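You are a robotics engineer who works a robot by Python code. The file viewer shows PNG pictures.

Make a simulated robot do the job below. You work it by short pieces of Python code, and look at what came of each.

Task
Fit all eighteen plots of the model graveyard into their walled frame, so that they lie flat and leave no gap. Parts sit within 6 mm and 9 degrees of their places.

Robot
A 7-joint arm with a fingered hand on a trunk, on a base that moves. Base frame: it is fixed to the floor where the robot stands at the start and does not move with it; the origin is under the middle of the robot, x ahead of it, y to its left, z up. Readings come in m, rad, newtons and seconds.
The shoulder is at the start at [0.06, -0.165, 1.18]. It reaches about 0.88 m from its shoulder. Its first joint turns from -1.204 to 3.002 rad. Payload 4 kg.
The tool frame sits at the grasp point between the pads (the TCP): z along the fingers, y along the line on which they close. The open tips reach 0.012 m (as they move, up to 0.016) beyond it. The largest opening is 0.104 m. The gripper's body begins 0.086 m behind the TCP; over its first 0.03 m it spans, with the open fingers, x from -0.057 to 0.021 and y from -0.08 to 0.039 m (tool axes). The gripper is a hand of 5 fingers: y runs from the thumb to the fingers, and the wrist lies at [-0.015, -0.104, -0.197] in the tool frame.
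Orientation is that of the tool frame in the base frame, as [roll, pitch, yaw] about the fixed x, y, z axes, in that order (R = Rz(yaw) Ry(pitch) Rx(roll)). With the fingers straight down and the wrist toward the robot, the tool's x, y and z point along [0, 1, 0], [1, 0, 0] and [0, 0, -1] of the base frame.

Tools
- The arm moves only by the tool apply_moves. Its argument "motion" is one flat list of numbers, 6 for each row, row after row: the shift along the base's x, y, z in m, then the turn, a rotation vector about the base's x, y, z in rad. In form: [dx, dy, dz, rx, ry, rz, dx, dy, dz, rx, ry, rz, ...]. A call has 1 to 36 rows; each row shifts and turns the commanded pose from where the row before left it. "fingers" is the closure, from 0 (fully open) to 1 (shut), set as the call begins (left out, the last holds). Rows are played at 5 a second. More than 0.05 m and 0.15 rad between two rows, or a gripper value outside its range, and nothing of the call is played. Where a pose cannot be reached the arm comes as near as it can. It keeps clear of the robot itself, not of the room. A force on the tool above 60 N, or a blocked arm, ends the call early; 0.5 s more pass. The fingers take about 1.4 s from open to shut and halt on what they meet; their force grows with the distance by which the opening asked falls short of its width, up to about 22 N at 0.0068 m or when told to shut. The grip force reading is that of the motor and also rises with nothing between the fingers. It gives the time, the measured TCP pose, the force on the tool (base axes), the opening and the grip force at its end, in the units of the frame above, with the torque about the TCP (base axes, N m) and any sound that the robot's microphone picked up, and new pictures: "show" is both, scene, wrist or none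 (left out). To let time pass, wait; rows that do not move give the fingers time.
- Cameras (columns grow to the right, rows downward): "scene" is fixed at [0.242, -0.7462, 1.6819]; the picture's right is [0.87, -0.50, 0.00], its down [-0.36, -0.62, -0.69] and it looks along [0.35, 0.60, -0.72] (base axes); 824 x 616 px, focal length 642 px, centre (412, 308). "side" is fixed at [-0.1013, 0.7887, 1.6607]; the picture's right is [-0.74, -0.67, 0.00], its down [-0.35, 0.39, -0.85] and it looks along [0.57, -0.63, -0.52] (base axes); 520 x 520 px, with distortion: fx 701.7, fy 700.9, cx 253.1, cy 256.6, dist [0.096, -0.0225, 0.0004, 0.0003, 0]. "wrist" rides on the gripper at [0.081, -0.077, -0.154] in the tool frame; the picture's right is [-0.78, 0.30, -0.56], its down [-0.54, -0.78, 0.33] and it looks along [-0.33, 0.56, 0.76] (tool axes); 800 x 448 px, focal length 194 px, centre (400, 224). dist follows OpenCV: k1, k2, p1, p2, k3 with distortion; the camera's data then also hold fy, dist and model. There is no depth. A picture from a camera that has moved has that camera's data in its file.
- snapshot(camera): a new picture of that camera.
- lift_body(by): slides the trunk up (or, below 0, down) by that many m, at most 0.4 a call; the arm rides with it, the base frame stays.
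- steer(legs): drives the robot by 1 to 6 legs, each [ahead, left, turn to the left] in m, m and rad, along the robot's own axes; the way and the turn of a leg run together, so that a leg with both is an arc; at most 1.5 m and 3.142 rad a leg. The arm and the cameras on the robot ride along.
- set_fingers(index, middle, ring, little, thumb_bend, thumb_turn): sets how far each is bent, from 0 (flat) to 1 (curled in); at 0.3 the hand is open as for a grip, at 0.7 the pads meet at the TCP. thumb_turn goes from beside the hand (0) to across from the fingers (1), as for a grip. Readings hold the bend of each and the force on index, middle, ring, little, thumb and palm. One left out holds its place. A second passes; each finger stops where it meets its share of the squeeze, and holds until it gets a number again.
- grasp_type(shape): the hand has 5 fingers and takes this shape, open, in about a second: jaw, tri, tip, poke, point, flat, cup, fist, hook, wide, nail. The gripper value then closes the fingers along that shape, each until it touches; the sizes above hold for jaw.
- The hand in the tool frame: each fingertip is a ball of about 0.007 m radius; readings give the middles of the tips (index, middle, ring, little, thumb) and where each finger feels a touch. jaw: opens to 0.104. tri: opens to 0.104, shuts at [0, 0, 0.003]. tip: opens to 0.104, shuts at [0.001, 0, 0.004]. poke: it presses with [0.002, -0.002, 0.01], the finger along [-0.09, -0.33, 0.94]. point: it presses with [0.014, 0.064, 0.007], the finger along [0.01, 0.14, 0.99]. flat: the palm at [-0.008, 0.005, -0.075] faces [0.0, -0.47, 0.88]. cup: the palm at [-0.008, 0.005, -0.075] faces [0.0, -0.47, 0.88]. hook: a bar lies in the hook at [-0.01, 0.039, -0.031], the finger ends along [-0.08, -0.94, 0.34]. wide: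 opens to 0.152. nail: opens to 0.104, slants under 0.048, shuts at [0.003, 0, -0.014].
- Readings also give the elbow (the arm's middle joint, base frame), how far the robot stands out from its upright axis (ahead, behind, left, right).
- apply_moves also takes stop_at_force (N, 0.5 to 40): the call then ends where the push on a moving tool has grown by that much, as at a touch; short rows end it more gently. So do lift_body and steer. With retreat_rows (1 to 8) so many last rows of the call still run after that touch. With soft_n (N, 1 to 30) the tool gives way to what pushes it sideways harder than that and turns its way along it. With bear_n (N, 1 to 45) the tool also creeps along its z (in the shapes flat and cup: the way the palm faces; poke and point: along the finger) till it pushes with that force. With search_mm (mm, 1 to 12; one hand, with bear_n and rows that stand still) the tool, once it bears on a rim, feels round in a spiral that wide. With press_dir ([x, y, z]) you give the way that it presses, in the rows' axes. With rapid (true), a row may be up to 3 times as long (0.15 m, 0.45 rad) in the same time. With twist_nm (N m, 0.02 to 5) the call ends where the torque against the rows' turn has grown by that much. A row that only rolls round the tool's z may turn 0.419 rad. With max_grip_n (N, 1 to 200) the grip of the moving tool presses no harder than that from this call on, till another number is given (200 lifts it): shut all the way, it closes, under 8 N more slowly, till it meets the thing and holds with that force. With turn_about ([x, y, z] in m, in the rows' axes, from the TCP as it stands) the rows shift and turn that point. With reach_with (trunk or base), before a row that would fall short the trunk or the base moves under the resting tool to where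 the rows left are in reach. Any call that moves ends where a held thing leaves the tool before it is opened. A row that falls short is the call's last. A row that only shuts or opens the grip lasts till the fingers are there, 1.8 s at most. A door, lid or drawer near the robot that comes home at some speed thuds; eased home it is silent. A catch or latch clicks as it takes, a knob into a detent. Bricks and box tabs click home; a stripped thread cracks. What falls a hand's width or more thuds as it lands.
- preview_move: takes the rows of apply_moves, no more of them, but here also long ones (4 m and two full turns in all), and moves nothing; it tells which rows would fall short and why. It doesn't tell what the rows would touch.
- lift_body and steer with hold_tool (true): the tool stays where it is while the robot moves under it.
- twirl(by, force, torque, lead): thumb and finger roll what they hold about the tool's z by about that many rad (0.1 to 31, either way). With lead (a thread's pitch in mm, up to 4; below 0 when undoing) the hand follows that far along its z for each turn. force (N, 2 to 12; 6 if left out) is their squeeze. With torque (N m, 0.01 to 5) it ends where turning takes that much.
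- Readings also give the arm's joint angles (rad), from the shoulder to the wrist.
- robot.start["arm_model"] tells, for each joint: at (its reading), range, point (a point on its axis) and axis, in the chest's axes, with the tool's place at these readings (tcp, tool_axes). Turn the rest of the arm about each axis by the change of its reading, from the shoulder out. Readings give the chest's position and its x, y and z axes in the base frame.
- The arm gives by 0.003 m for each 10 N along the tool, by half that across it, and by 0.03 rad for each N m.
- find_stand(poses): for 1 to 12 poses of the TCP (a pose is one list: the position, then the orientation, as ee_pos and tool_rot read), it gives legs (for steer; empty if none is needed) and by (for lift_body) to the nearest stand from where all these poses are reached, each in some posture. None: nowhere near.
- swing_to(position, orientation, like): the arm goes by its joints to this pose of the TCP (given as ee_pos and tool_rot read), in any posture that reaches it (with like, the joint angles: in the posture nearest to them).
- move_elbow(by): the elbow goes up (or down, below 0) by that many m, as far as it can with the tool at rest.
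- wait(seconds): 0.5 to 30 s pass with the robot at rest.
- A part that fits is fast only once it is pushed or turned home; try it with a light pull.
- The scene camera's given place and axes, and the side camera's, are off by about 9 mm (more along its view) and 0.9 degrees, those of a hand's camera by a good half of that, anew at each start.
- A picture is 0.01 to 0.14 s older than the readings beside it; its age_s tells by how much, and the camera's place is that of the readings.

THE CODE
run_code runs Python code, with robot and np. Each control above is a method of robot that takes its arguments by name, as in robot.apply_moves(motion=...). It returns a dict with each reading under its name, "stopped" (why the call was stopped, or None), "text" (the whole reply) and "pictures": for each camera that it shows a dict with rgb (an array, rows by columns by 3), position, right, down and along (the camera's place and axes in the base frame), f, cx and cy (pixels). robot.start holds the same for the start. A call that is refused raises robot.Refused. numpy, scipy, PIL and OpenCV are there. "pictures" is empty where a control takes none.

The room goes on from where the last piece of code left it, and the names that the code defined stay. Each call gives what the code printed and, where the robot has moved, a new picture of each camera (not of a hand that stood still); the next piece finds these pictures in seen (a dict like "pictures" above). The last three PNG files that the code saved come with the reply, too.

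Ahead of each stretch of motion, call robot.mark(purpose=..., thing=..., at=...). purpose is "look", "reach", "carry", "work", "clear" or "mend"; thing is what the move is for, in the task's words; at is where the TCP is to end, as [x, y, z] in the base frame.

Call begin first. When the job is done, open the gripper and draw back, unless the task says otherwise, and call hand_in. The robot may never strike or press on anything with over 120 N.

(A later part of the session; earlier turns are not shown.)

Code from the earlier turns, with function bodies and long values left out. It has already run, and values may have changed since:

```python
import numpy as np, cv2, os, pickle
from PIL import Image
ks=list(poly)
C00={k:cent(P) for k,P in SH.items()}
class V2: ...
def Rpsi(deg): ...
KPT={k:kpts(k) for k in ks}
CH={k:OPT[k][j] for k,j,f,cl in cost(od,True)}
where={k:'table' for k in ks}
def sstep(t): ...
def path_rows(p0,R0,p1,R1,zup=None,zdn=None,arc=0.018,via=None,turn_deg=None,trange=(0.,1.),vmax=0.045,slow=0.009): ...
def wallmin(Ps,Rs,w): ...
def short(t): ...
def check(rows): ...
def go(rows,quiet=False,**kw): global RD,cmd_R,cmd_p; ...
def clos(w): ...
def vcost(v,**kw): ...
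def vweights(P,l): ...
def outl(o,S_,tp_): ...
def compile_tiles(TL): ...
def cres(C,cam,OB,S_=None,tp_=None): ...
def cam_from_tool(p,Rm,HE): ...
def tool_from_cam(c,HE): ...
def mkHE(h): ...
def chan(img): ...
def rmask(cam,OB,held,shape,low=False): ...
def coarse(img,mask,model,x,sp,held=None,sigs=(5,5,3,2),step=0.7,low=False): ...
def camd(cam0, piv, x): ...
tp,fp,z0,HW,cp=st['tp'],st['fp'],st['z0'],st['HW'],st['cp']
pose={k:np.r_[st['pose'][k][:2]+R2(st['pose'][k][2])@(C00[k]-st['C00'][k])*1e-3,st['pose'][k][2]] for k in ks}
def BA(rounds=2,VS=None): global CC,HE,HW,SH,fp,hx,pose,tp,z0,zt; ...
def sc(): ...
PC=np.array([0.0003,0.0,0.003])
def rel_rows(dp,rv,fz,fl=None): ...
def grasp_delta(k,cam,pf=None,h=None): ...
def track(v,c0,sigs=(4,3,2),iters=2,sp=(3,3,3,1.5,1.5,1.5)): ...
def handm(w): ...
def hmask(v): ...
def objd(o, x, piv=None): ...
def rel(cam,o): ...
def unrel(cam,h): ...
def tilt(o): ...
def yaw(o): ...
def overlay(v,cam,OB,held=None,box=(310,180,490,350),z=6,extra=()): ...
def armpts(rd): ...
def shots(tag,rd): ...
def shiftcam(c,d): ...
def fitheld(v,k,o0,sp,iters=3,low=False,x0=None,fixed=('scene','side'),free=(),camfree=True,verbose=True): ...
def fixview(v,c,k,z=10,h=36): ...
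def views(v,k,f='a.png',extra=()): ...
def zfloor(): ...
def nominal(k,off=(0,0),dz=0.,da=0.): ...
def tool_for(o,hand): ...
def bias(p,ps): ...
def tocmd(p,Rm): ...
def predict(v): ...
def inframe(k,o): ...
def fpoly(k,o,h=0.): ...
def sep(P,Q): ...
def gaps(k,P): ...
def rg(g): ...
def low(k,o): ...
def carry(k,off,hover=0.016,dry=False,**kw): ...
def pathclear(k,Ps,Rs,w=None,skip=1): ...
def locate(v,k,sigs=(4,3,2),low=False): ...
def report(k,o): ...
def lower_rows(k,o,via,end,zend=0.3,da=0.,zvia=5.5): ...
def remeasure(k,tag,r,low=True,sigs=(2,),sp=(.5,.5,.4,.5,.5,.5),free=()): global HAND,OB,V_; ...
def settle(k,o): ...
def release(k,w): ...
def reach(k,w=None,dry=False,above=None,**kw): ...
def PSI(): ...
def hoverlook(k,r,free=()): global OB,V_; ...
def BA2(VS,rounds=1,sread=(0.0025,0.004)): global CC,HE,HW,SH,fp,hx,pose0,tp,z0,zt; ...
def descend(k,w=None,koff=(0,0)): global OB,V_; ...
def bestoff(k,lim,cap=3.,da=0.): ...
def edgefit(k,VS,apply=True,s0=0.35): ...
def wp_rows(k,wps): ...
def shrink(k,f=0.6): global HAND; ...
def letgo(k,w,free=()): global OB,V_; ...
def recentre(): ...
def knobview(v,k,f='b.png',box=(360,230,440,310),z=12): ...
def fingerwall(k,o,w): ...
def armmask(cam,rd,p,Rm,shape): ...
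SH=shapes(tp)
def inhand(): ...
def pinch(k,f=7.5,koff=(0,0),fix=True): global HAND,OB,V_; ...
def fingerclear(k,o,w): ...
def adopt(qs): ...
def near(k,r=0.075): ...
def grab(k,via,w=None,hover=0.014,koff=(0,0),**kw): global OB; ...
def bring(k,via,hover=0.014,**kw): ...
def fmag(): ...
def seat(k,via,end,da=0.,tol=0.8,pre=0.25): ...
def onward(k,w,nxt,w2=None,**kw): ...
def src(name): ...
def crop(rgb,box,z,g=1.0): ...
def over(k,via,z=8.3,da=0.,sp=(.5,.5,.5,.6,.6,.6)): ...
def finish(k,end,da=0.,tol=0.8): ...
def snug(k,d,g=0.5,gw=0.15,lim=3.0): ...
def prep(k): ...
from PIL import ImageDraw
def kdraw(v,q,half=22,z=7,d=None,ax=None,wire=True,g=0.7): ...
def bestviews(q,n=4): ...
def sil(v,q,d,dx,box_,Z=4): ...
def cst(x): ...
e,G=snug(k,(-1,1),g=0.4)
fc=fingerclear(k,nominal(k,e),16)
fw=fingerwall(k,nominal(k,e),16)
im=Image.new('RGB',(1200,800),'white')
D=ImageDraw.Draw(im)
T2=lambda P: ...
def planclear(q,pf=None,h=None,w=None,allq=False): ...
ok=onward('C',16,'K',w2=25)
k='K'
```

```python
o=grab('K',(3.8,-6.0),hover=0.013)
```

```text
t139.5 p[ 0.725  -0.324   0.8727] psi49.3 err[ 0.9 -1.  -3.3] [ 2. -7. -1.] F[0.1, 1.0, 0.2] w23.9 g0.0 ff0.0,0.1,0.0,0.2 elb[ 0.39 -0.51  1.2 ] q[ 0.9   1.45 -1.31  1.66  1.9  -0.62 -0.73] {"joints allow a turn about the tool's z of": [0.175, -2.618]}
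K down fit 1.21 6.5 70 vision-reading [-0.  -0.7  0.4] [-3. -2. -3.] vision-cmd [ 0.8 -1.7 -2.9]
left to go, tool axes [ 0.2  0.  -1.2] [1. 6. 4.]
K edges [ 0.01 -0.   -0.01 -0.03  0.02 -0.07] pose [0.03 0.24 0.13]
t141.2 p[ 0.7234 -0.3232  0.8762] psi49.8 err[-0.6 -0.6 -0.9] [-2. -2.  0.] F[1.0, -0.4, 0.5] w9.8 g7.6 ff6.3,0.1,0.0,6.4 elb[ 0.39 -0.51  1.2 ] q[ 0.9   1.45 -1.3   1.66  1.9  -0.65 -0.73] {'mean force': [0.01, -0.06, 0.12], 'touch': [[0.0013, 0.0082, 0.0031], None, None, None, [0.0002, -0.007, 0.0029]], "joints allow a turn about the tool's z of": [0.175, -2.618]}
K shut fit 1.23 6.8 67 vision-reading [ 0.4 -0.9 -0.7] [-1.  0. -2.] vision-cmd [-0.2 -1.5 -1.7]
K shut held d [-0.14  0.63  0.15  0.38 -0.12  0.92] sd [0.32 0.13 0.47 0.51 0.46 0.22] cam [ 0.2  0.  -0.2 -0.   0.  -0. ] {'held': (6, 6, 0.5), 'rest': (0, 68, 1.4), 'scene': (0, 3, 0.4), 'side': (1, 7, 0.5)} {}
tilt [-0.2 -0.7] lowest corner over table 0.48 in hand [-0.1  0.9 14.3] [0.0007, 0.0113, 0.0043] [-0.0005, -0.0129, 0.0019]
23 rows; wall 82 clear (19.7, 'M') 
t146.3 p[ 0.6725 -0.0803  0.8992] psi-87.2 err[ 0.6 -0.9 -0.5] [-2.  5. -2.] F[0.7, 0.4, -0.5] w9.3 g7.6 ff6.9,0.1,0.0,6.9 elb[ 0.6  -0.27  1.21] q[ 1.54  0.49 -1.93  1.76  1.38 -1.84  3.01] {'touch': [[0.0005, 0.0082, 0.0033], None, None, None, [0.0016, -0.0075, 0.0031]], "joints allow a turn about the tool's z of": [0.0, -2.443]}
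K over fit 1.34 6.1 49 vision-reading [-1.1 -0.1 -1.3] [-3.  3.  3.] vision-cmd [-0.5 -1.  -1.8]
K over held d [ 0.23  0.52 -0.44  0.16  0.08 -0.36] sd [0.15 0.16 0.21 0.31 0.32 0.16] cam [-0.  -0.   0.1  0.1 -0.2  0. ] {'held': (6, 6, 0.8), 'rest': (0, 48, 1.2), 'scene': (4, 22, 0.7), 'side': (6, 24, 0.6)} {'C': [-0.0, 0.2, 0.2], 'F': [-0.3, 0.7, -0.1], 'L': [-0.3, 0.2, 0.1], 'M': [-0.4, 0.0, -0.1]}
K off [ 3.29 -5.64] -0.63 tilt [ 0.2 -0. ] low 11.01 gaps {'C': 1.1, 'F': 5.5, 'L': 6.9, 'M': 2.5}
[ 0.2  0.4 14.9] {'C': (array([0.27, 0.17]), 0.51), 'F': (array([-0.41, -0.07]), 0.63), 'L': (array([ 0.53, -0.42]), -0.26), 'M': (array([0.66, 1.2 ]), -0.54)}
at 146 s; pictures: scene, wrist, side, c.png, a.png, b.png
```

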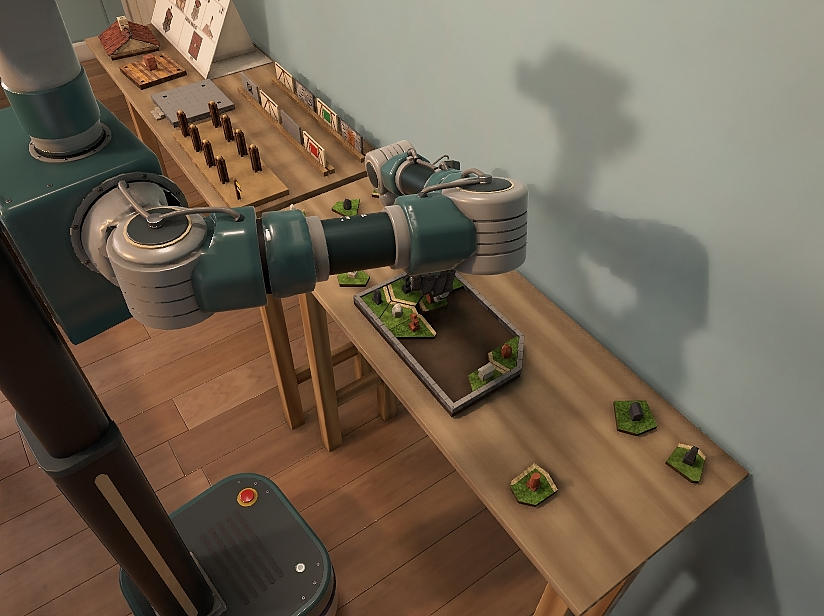

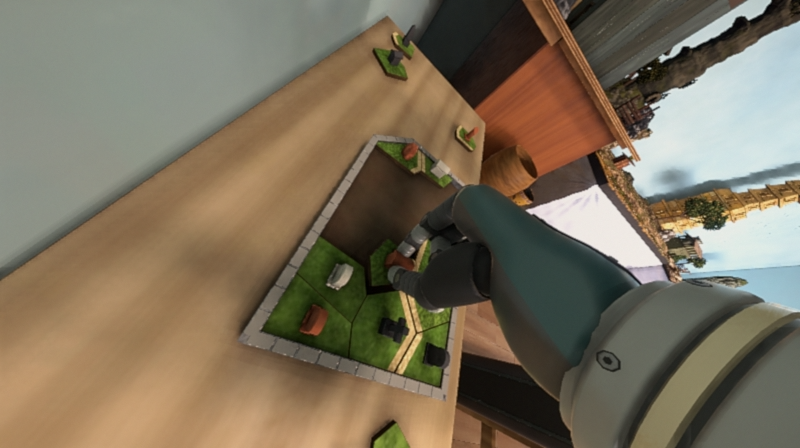

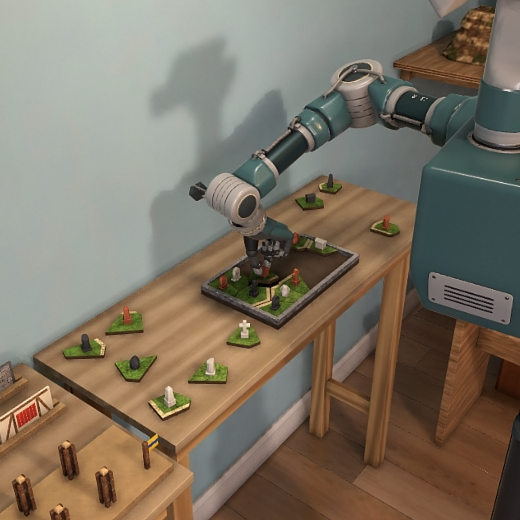

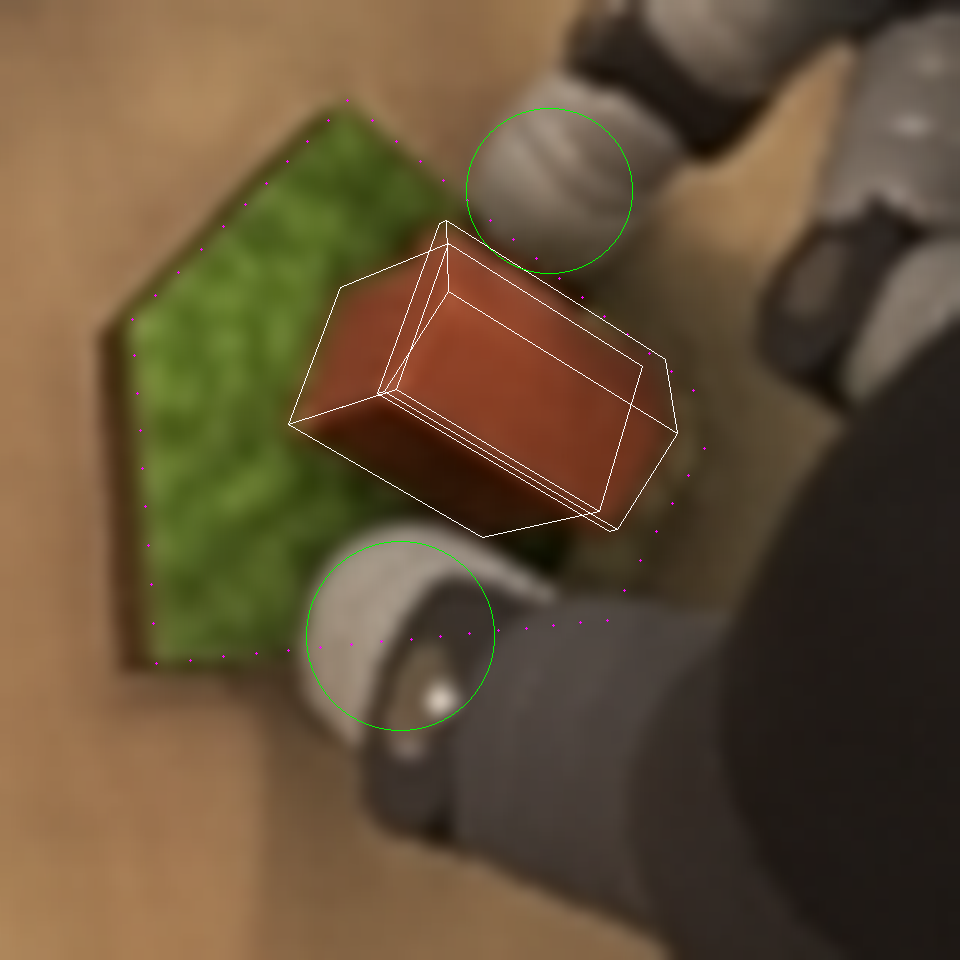

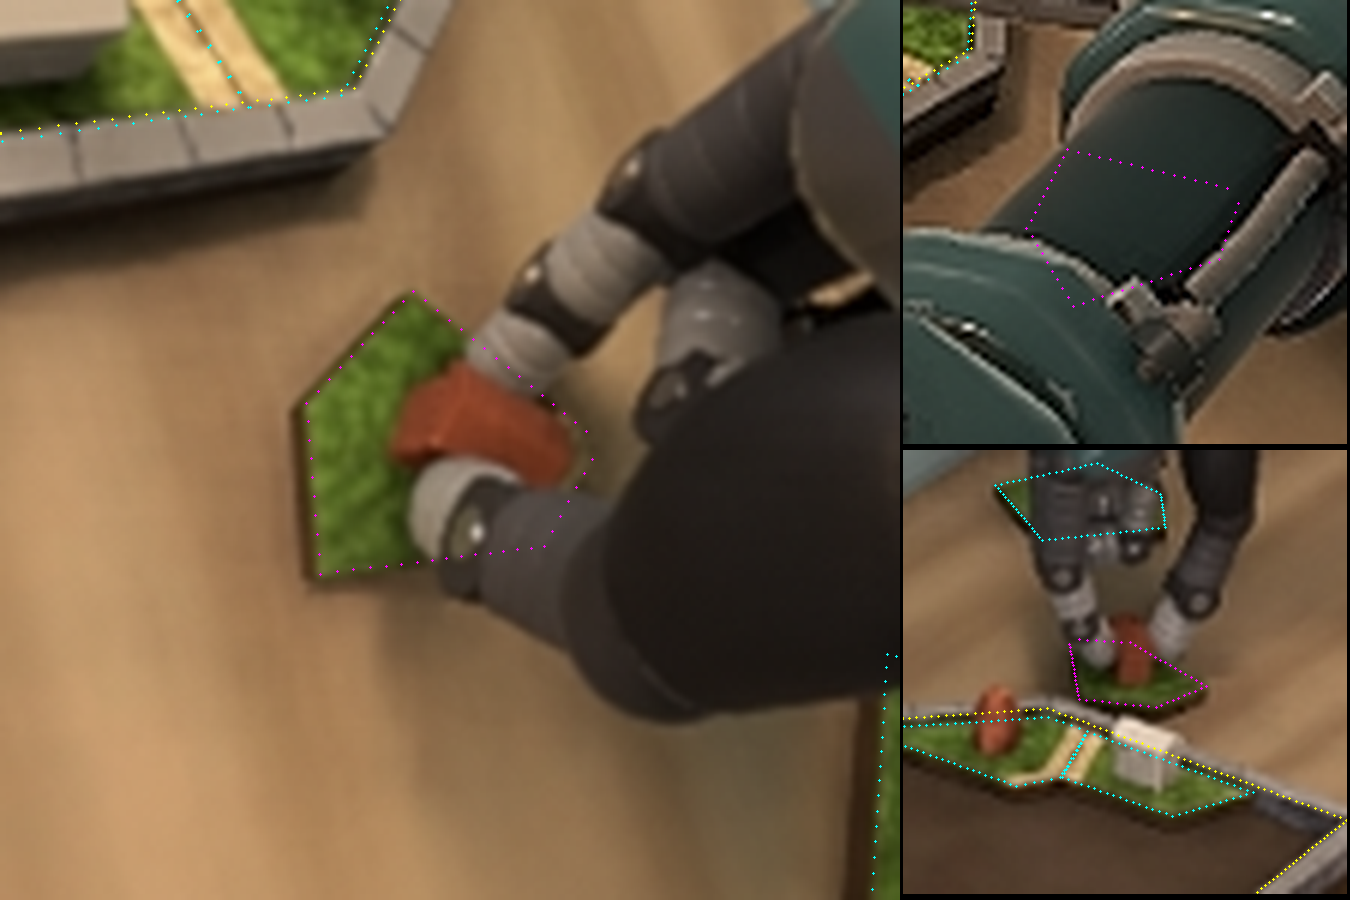

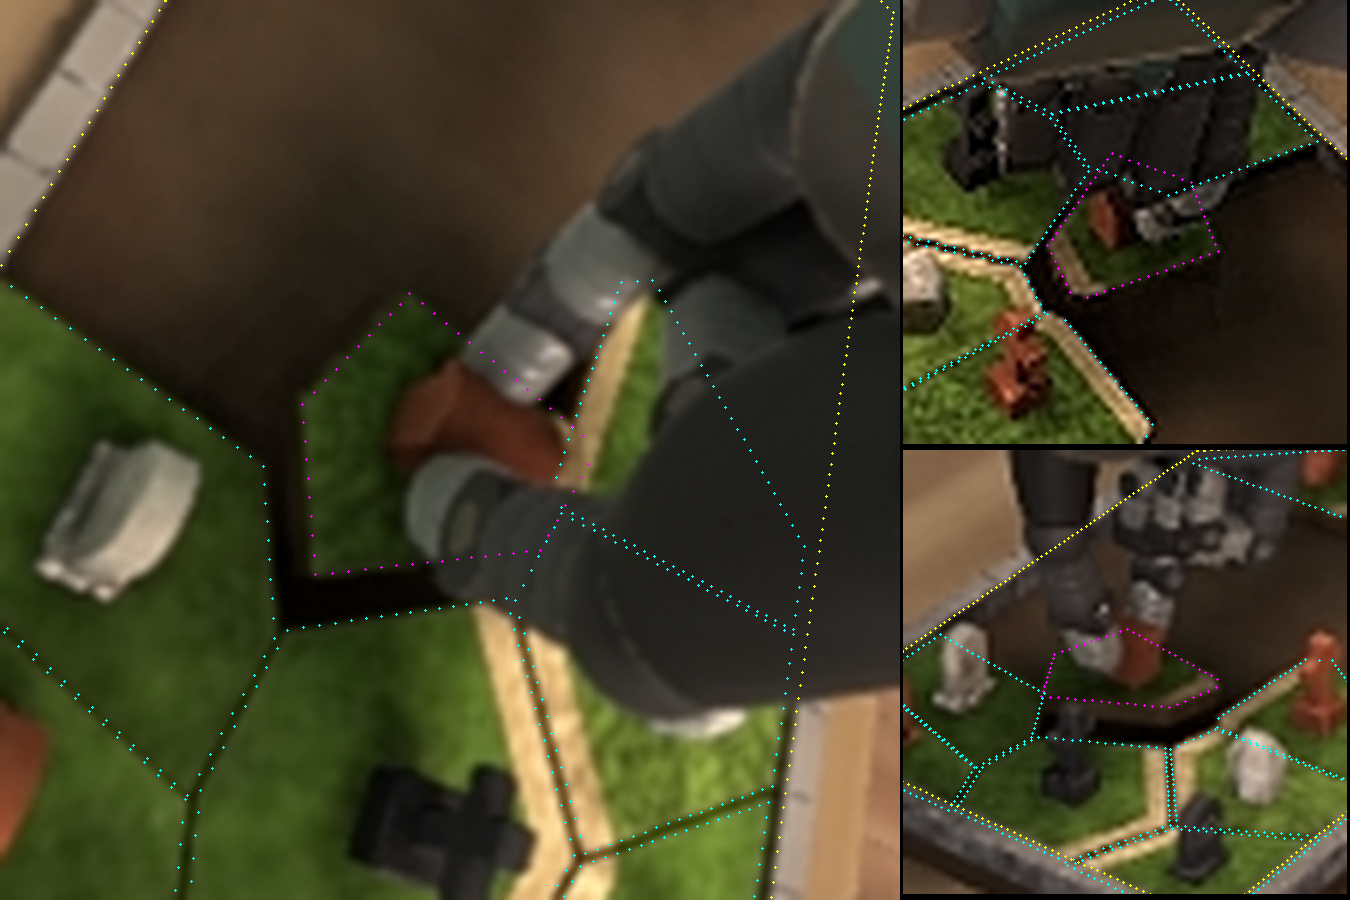

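```python
via,Gv=bestoff(k,7); e,G=snug(k,(-0.5,1),g=0.5); print(via,Gv,e,G)
fc=fingerclear(k,nominal(k,e),20); print(fc)
if min(fc.values())>2 and min(Gv.values())>1.7: print(seat(k,via,e))
```

```text
(3.75, -5.75) {'C': 1.9, 'F': 6.7, 'L': 7.5, 'M': 1.9} [-0.25  0.  ] {'C': 0.8, 'F': 1.3, 'L': 0.5, 'M': 2.6}
{'C': 18.1, 'D': 44.7, 'F': 35.3, 'L': 8.8, 'M': 33.9}
gaps via {'C': 1.9, 'F': 6.7, 'L': 7.5, 'M': 1.9} end {'C': 0.8, 'F': 1.3, 'L': 0.5, 'M': 2.6} fingers {'C': 18.1, 'D': 45.4, 'F': 35.4, 'L': 9.7, 'M': 33.9} 50.9
t147.4 p[ 0.6692 -0.0778  0.8879] psi-86.5 err[ 0.2 -2.4 -2.1] [-1. 11. -1.] F[0.2, 0.8, -0.7] w9.3 g7.1 ff7.0,0.0,0.1,6.8 elb[ 0.6  -0.27  1.2 ] q[ 1.49  0.49 -1.9   1.76  1.34 -1.86  3.01] {'touch': [[0.0017, 0.008, 0.0034], None, None, None, [0.0014, -0.0067, 0.0025]], "joints allow a turn about the tool's z of": [0.0, -2.443]}
K low fit 1.16 6.2 50 vision-reading [-1.2  1.2 -0.6] [-1.  1. -0.] vision-cmd [-1.  -1.1 -2.7]
K low held d [ 0.08  0.23  0.15  0.29 -0.11 -0.24] sd [0.14 0.15 0.19 0.28 0.28 0.16] cam [-0.  -0.   0.1  0.2 -0.2  0. ] {'held': (6, 6, 0.9), 'rest': (0, 49, 1.2), 'scene': (4, 18, 0.5), 'side': (3, 20, 0.6)} {'C': [0.0, 0.1, -0.1], 'F': [0.1, 0.2, 0.1], 'L': [-0.2, 0.1, 0.1], 'M': [-0.2, -0.1, 0.1]}
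K off [ 0.31 -1.25] -0.55 tilt [ 0.1 -0.7] low 0.28 gaps {'C': 0.7, 'F': 2.0, 'L': 1.8, 'M': 2.7}
t148.2 p[ 0.6685 -0.0755  0.8871] psi-86.0 err[ 0.2 -1.3 -2.3] [ 2.  7. -2.] F[0.8, -0.3, 0.0] w9.3 g7.6 ff6.9,0.0,0.0,7.0 elb[ 0.6  -0.27  1.2 ] q[ 1.49  0.48 -1.9   1.76  1.34 -1.86  3.02] {'touch': [[0.0013, 0.008, 0.004], None, None, None, [0.0003, -0.0068, 0.003]], "joints allow a turn about the tool's z of": [0.0, -2.443]}
K set fit 1.3 6.3 49 vision-reading [-1.1  0.6  0.1] [-1. -3.  1.] vision-cmd [-0.9 -0.8 -2.2]
K set held d [-0.07 -0.31  0.1   0.33  0.07 -0.2 ] sd [0.14 0.15 0.18 0.29 0.26 0.16] cam [ 0.1 -0.2 -0.  -0.   0.2 -0. ] {'held': (6, 6, 0.9), 'rest': (0, 47, 1.2), 'scene': (4, 18, 0.5), 'side': (3, 20, 0.6)} {'C': [-0.0, -0.1, 0.1], 'F': [0.0, 0.0, -0.0], 'L': [-0.1, -0.1, -0.0], 'M': [0.1, -0.1, 0.0]}
K off [-0.13  0.06] -0.43 tilt [-0.3 -0.8] low 0.14 gaps {'C': 1.0, 'F': 1.2, 'L': 0.7, 'M': 2.2}
True
at 148 s; pictures: scene, wrist, side, a.png
```

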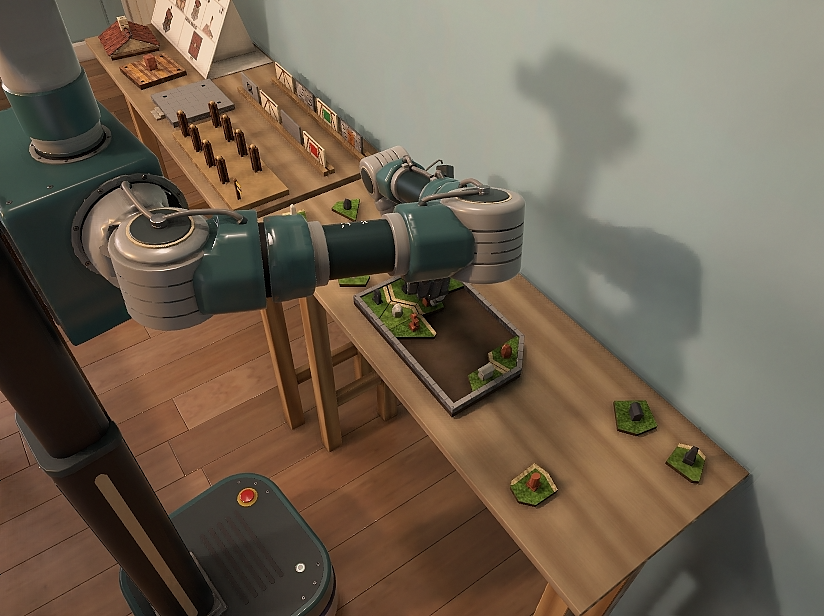

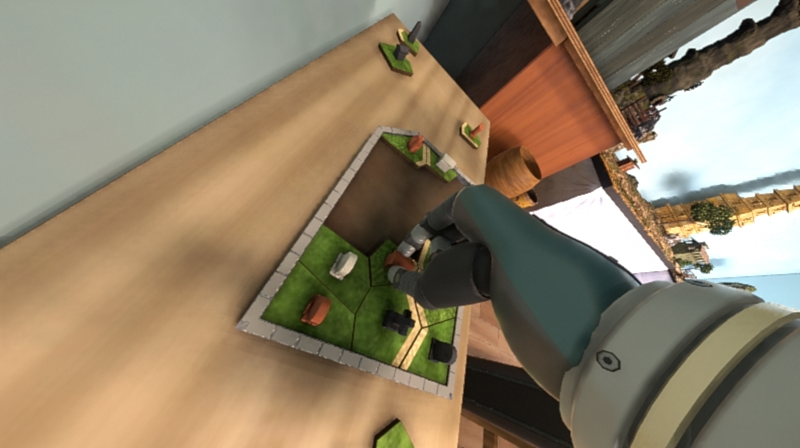

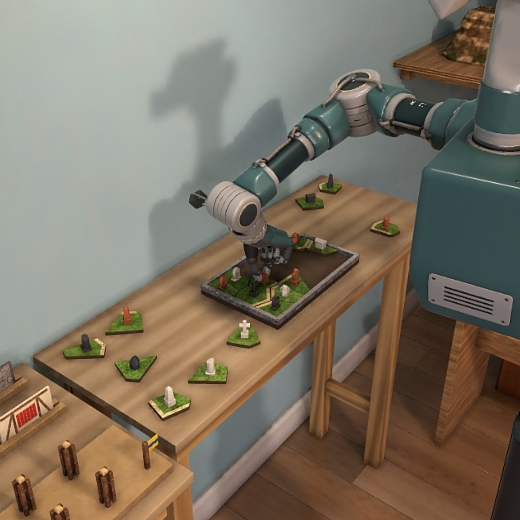

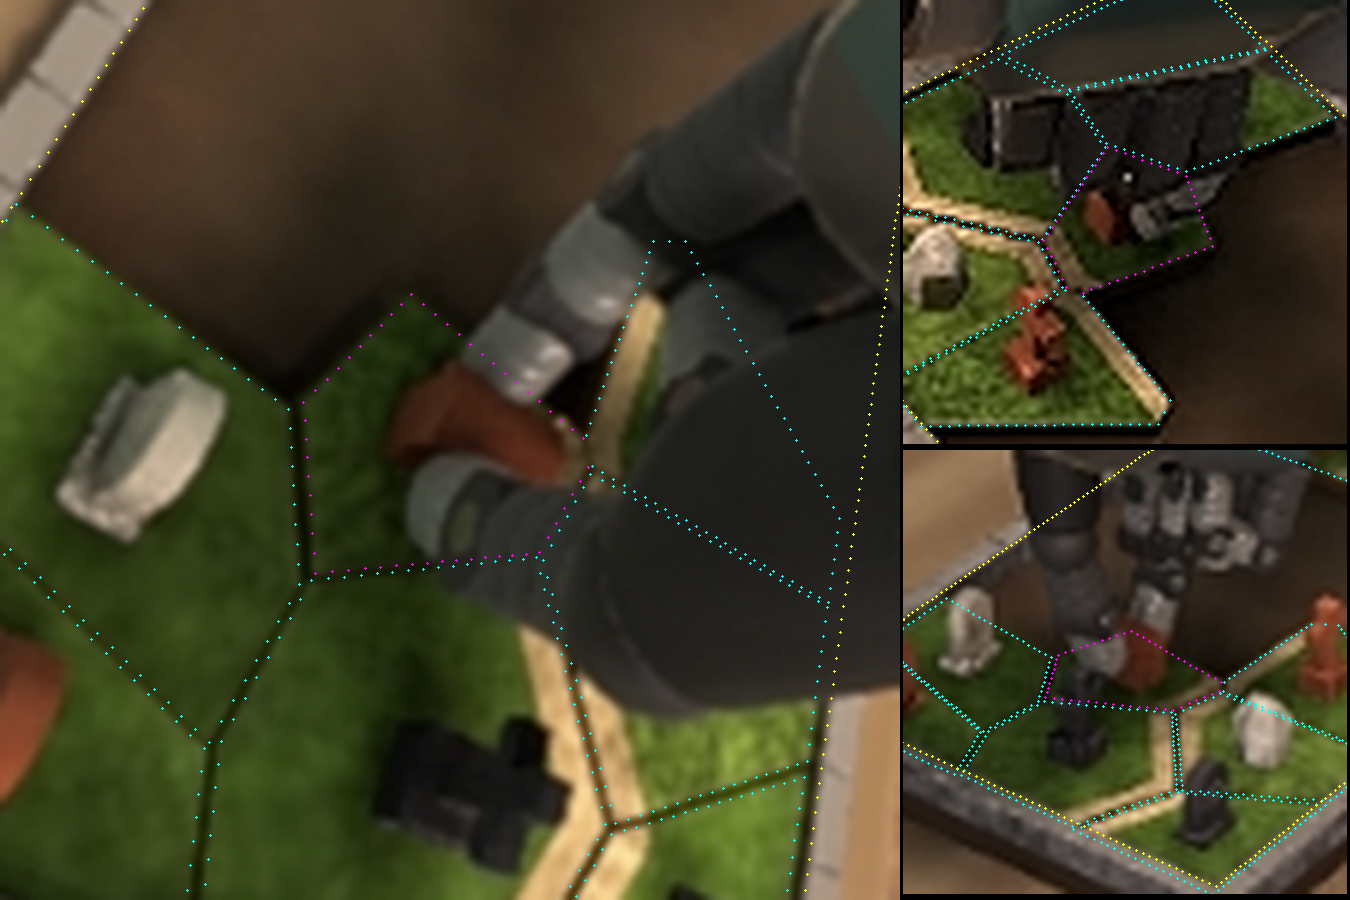

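```python
ok=onward('K',23,'G'); k='G'; print(ok); prep(k)
```

```text
t149.7 p[ 0.6686 -0.0755  0.8872] psi-86.0 err[ 0.3 -1.3 -2.2] [ 4.  4. -2.] F[1.0, 0.1, -0.5] w22.5 g0.1 ff0.1,0.0,0.0,0.0 elb[ 0.6  -0.27  1.2 ] q[ 1.49  0.48 -1.9   1.76  1.34 -1.86  3.02] {'mean force': [-0.22, 0.17, 0.05], "joints allow a turn about the tool's z of": [0.0, -2.443]}
K open fit 1.23 5.6 56 vision-reading [-1.   0.3  0.1] [-3.  1.  0.] vision-cmd [-0.7 -1.  -2.2]
K open held d [0. 0. 0. 0. 0. 0.] sd [1. 1. 1. 1. 1. 1.] cam [ 0. -0. -0. -0.  0.  0.] {'rest': (0, 55, 1.2), 'scene': (0, 18, 0.4), 'side': (0, 20, 0.6)} {'K': [-0.2, -0.2, -0.0], 'C': [-0.0, -0.1, -0.0], 'F': [-0.1, 0.0, -0.1], 'L': [0.1, -0.0, -0.0], 'M': [0.0, 0.0, 0.0]}
K off [-0.27 -0.09] -0.44 tilt [0. 0.] low 0.0 gaps {'C': 0.8, 'F': 1.2, 'L': 0.7, 'M': 2.4}
C off [0.23 0.1 ] 0.35 tilt [0. 0.] low 0.0 gaps {'w0': 0.8, 'F': 1.1, 'K': 0.8}
F off [-0.35  0.12] 0.67 tilt [0. 0.] low 0.0 gaps {'w0': 0.3, 'C': 1.1, 'K': 1.2, 'L': 1.4, 'R': 1.4}
L off [ 0.37 -0.37] -0.19 tilt [0. 0.] low 0.0 gaps {'w4': 1.2, 'D': 2.3, 'F': 1.4, 'K': 0.7, 'M': 1.2, 'R': 1.8}
M off [0.48 1.01] -0.21 tilt [0. 0.] low 0.0 gaps {'w3': 0.2, 'D': 0.9, 'K': 2.4, 'L': 1.2}
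13 rows; wall 29 clear (13.7, 'G') 
t152.8 p[ 0.8261 -0.4252  0.8963] psi-28.2 err[ 2.5 -2.6 -1.8] [-7.  6.  4.] F[-0.8, 0.2, 0.2] w22.6 g0.0 ff0.2,0.0,0.0,0.0 elb[ 0.45 -0.48  1.23] q[ 1.71  1.26 -2.15  1.52  0.94 -0.84  1.31] {"joints allow a turn about the tool's z of": [1.92, -0.524]}
G hover fit 0.82 4.4 8 vision-reading [-0.9  0.1  1.2] [-0.  2.  2.] vision-cmd [ 1.5 -2.4 -0.6]
G hover held d [0. 0. 0. 0. 0. 0.] sd [1. 1. 1. 1. 1. 1.] cam [ 0.  -0.  -0.1 -0.2 -0.1  0. ] {'rest': (0, 7, 0.7)} {'G': [-0.0, 0.0, -0.0]}
to go [ -1.9   2.  -23.2] [ 10. -10.  -8.]
True
{'pf': -90, 'pick': np.float64(-28.315469914613843), 'w': 12.7, 'h': 11, 'pen': np.float64(0.9592163911689149), 'cl': {'B': np.float64(15.27062705819532), 'D': np.float64(50.62102936204951), 'K': np.float64(30.392909861814445), 'M': np.float64(14.119505601843343), 'N': np.float64(12.2798870857632), 'Q': np.float64(38.25671336940461)}, 'wc': np.float64(28.654291254013433), 'd': (np.float64(0.49688567625755453), np.float64(0.4842913957331673))}
3 ((-0.75, -2.25), {'w3': 1.5, 'K': 1.5, 'M': 4.6})
5 ((-1.25, -4.75), {'w3': 2.0, 'K': 1.9, 'M': 7.1})
8 ((-1.75, -7.75), {'w3': 2.5, 'K': 2.5})
[[ 170.2 -130.3]
 [ 170.2  -80.3]
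 [ 119.9  -74. ]
 [ 110.  -100.9]
 [ 123.2 -134.7]] [ 141.98553901 -104.39479853]
at 153 s; pictures: scene, wrist, side, b.png, a.png, c.png
```

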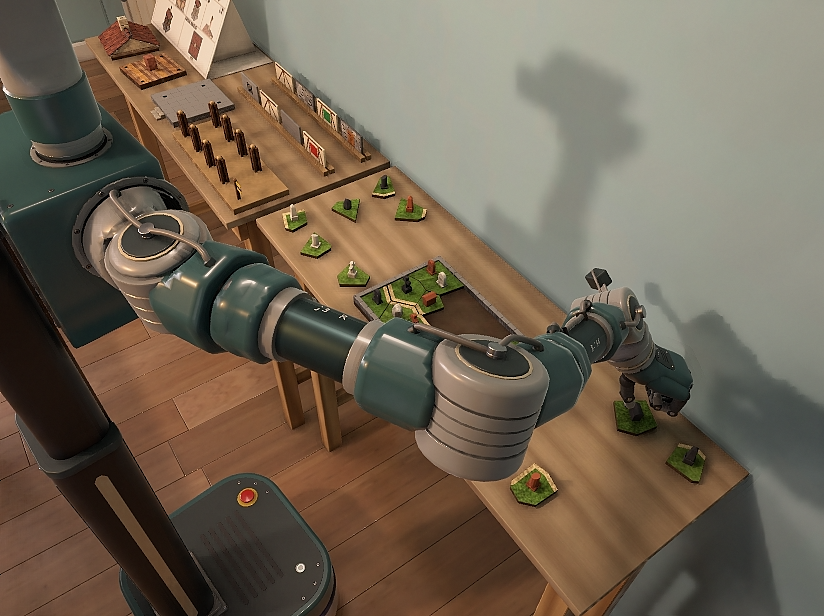

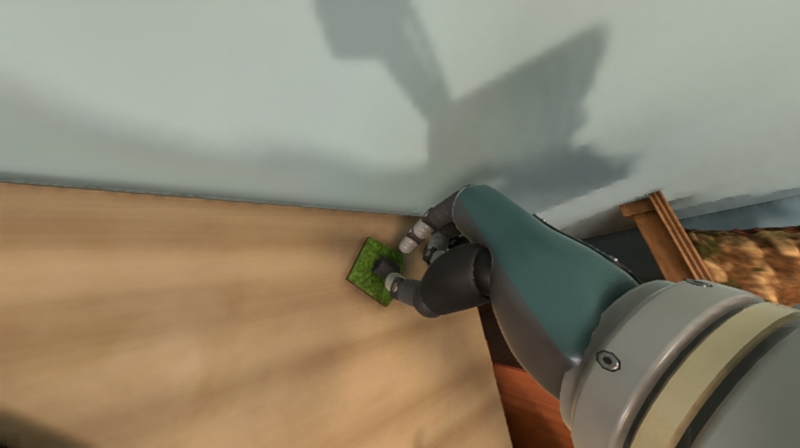

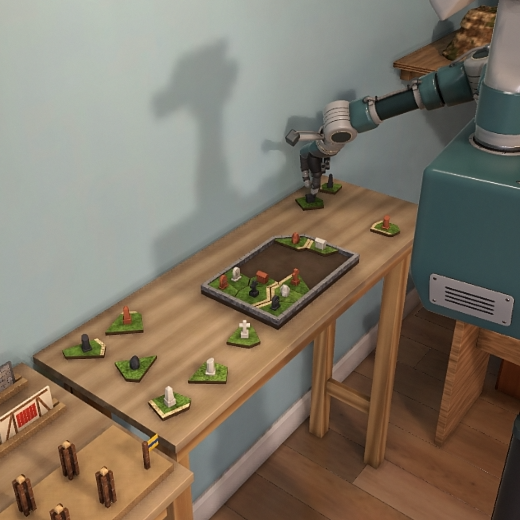

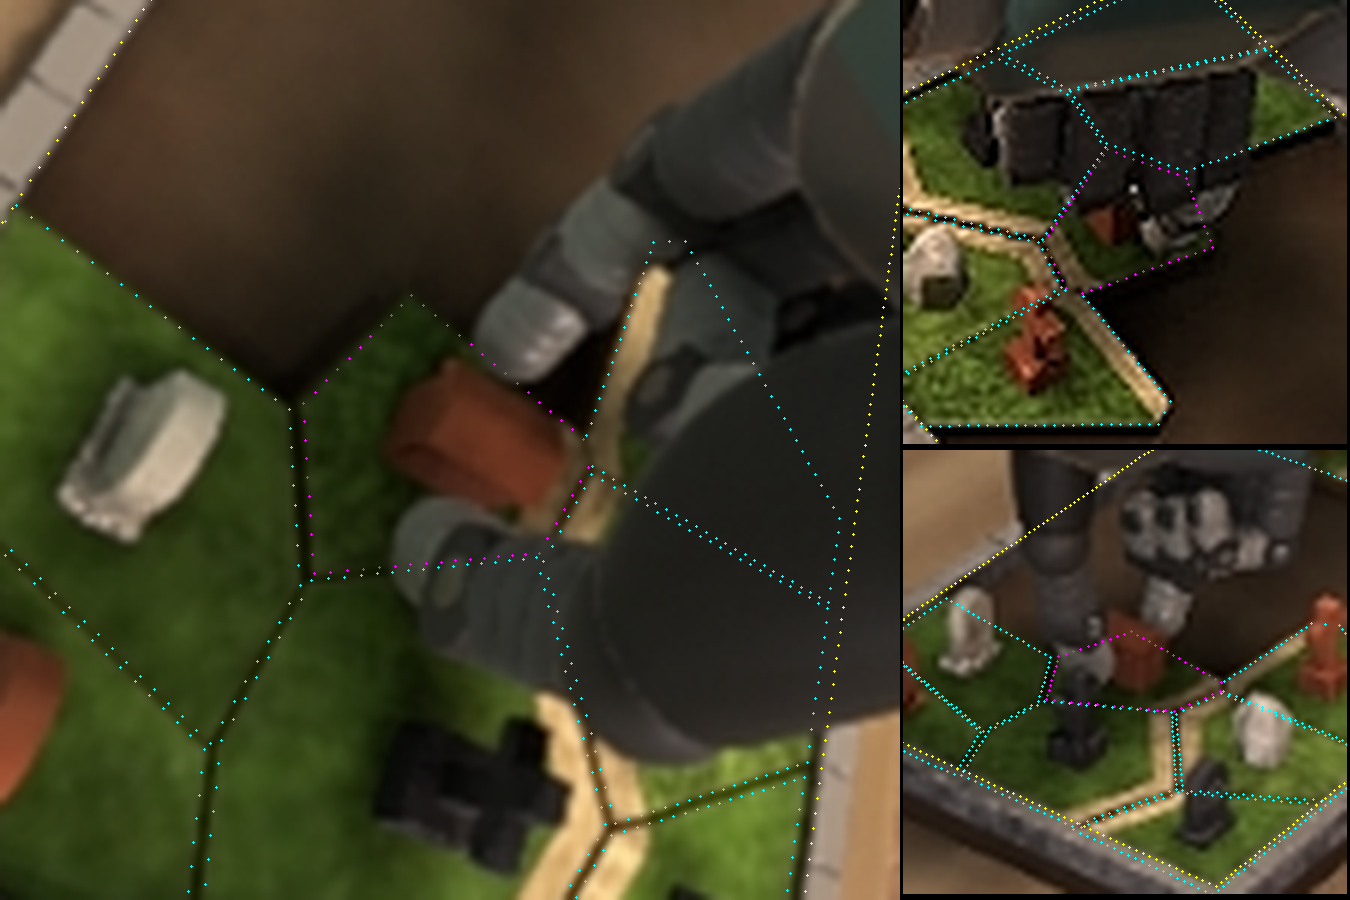

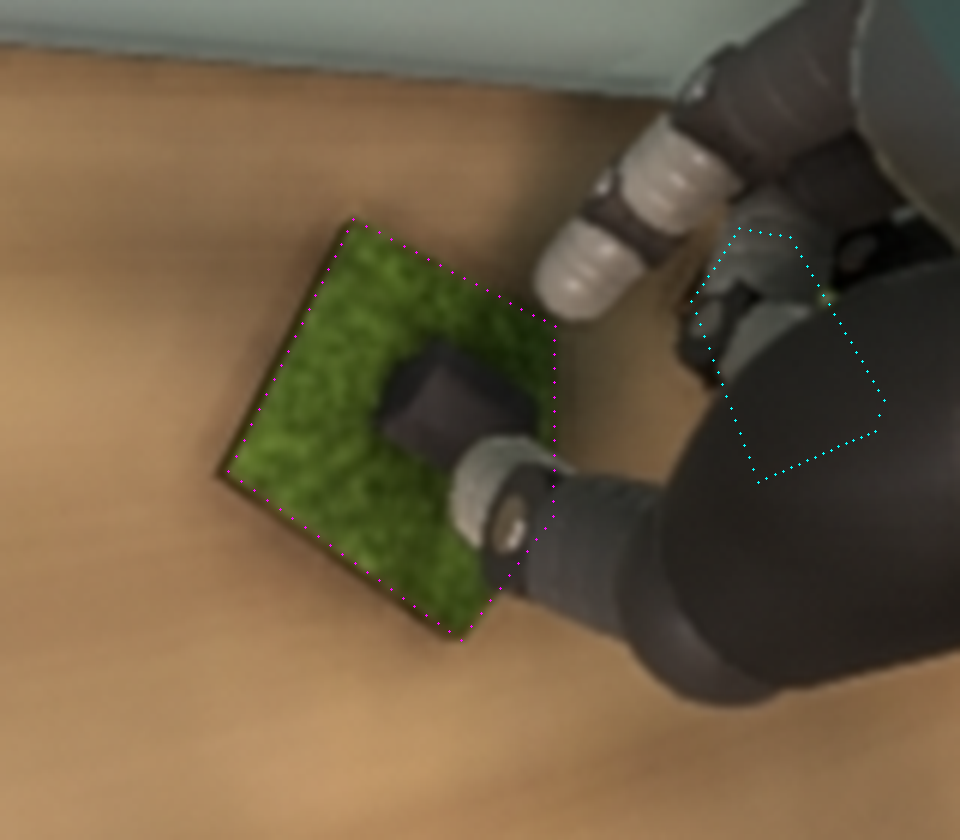

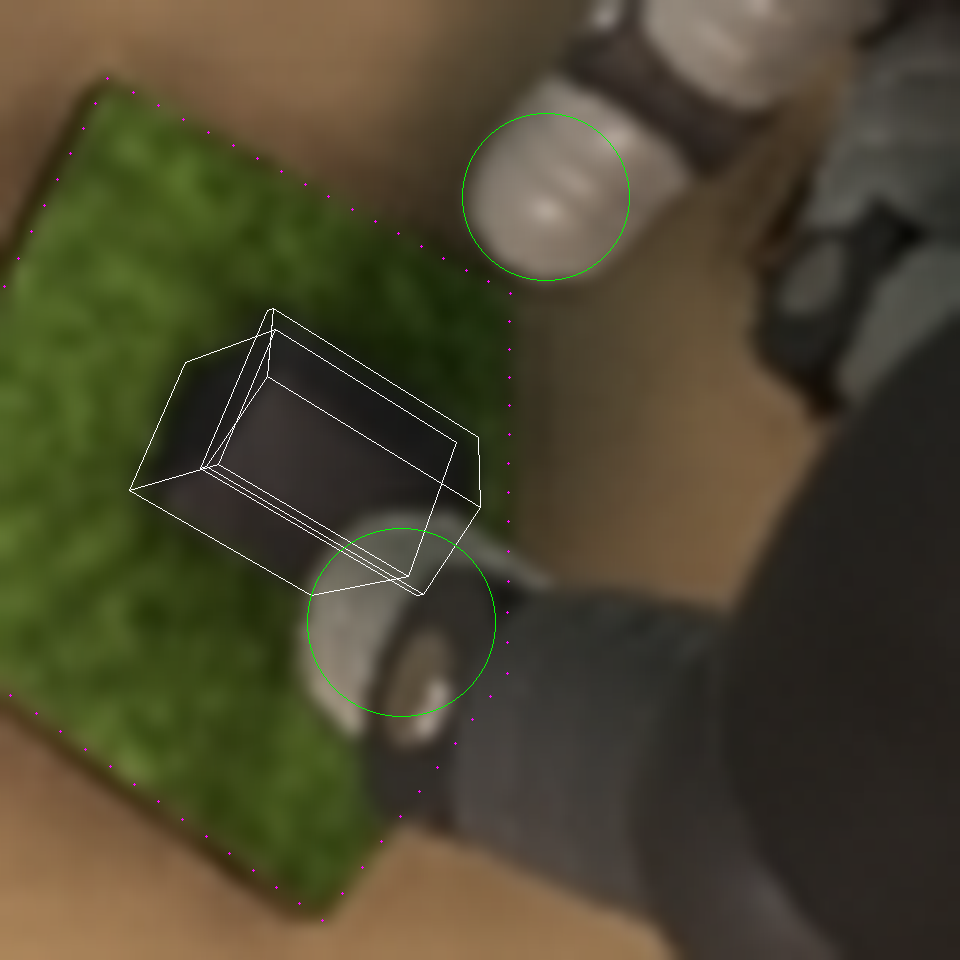

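```python
o=grab('G',(-1.8,-8.0),w=26,hover=0.0145)
```

```text
t154.1 p[ 0.823  -0.4218  0.8736] psi-28.8 err[ 1.2 -1.2 -1.3] [-7.  2.  2.] F[-0.6, -0.9, 0.1] w24.9 g0.0 ff0.0,0.0,0.0,0.1 elb[ 0.46 -0.48  1.23] q[ 1.65  1.25 -2.15  1.5   0.88 -0.79  1.4 ] {"joints allow a turn about the tool's z of": [1.92, -0.349]}
G down fit 0.75 4.9 7 vision-reading [-0.3 -0.8  0.6] [2. 4. 2.] vision-cmd [ 0.9 -1.9 -0.7]
left to go, tool axes [-0.1  0.8 -0. ] [-3.  2.  1.]
G edges [0.03 0.06 0.02 0.01 0.05] pose [-0.02  0.03  0.03]
t155.8 p[ 0.8233 -0.4224  0.874 ] psi-28.8 err[ 0.9 -1.3 -0.9] [-3.  0. -0.] F[-0.3, 0.0, 0.3] w10.1 g7.2 ff7.2,0.0,0.1,6.8 elb[ 0.46 -0.48  1.23] q[ 1.65  1.25 -2.15  1.5   0.88 -0.79  1.39] {'mean force': [0.16, -0.03, 0.05], 'touch': [[0.0008, 0.0061, 0.0032], None, None, None, [-0.0004, -0.0067, 0.0018]], "joints allow a turn about the tool's z of": [1.92, -0.349]}
Traceback (most recent call last):
  File "code95", line 1, in <module>
    o=grab('G',(-1.8,-8.0),w=26,hover=0.0145)
  File "code67", line 7, in grab
    r=pinch(k,koff=koff)
  File "code64", line 9, in pinch
    V_=v=shots(k+' shut',r); c0=predict(v); HAND=rel(c0,o0); cam=locate(v,k,sigs=None,low=True); o0=(o0[0],o0[1]+[0,0,0.0006])
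                                                                 ~~~~~~^^^^^^^^^^^^^^^^^^^^^^^^
ValueError: need at least one array to concatenate
at 156 s; pictures: scene, wrist, side, c.png
```

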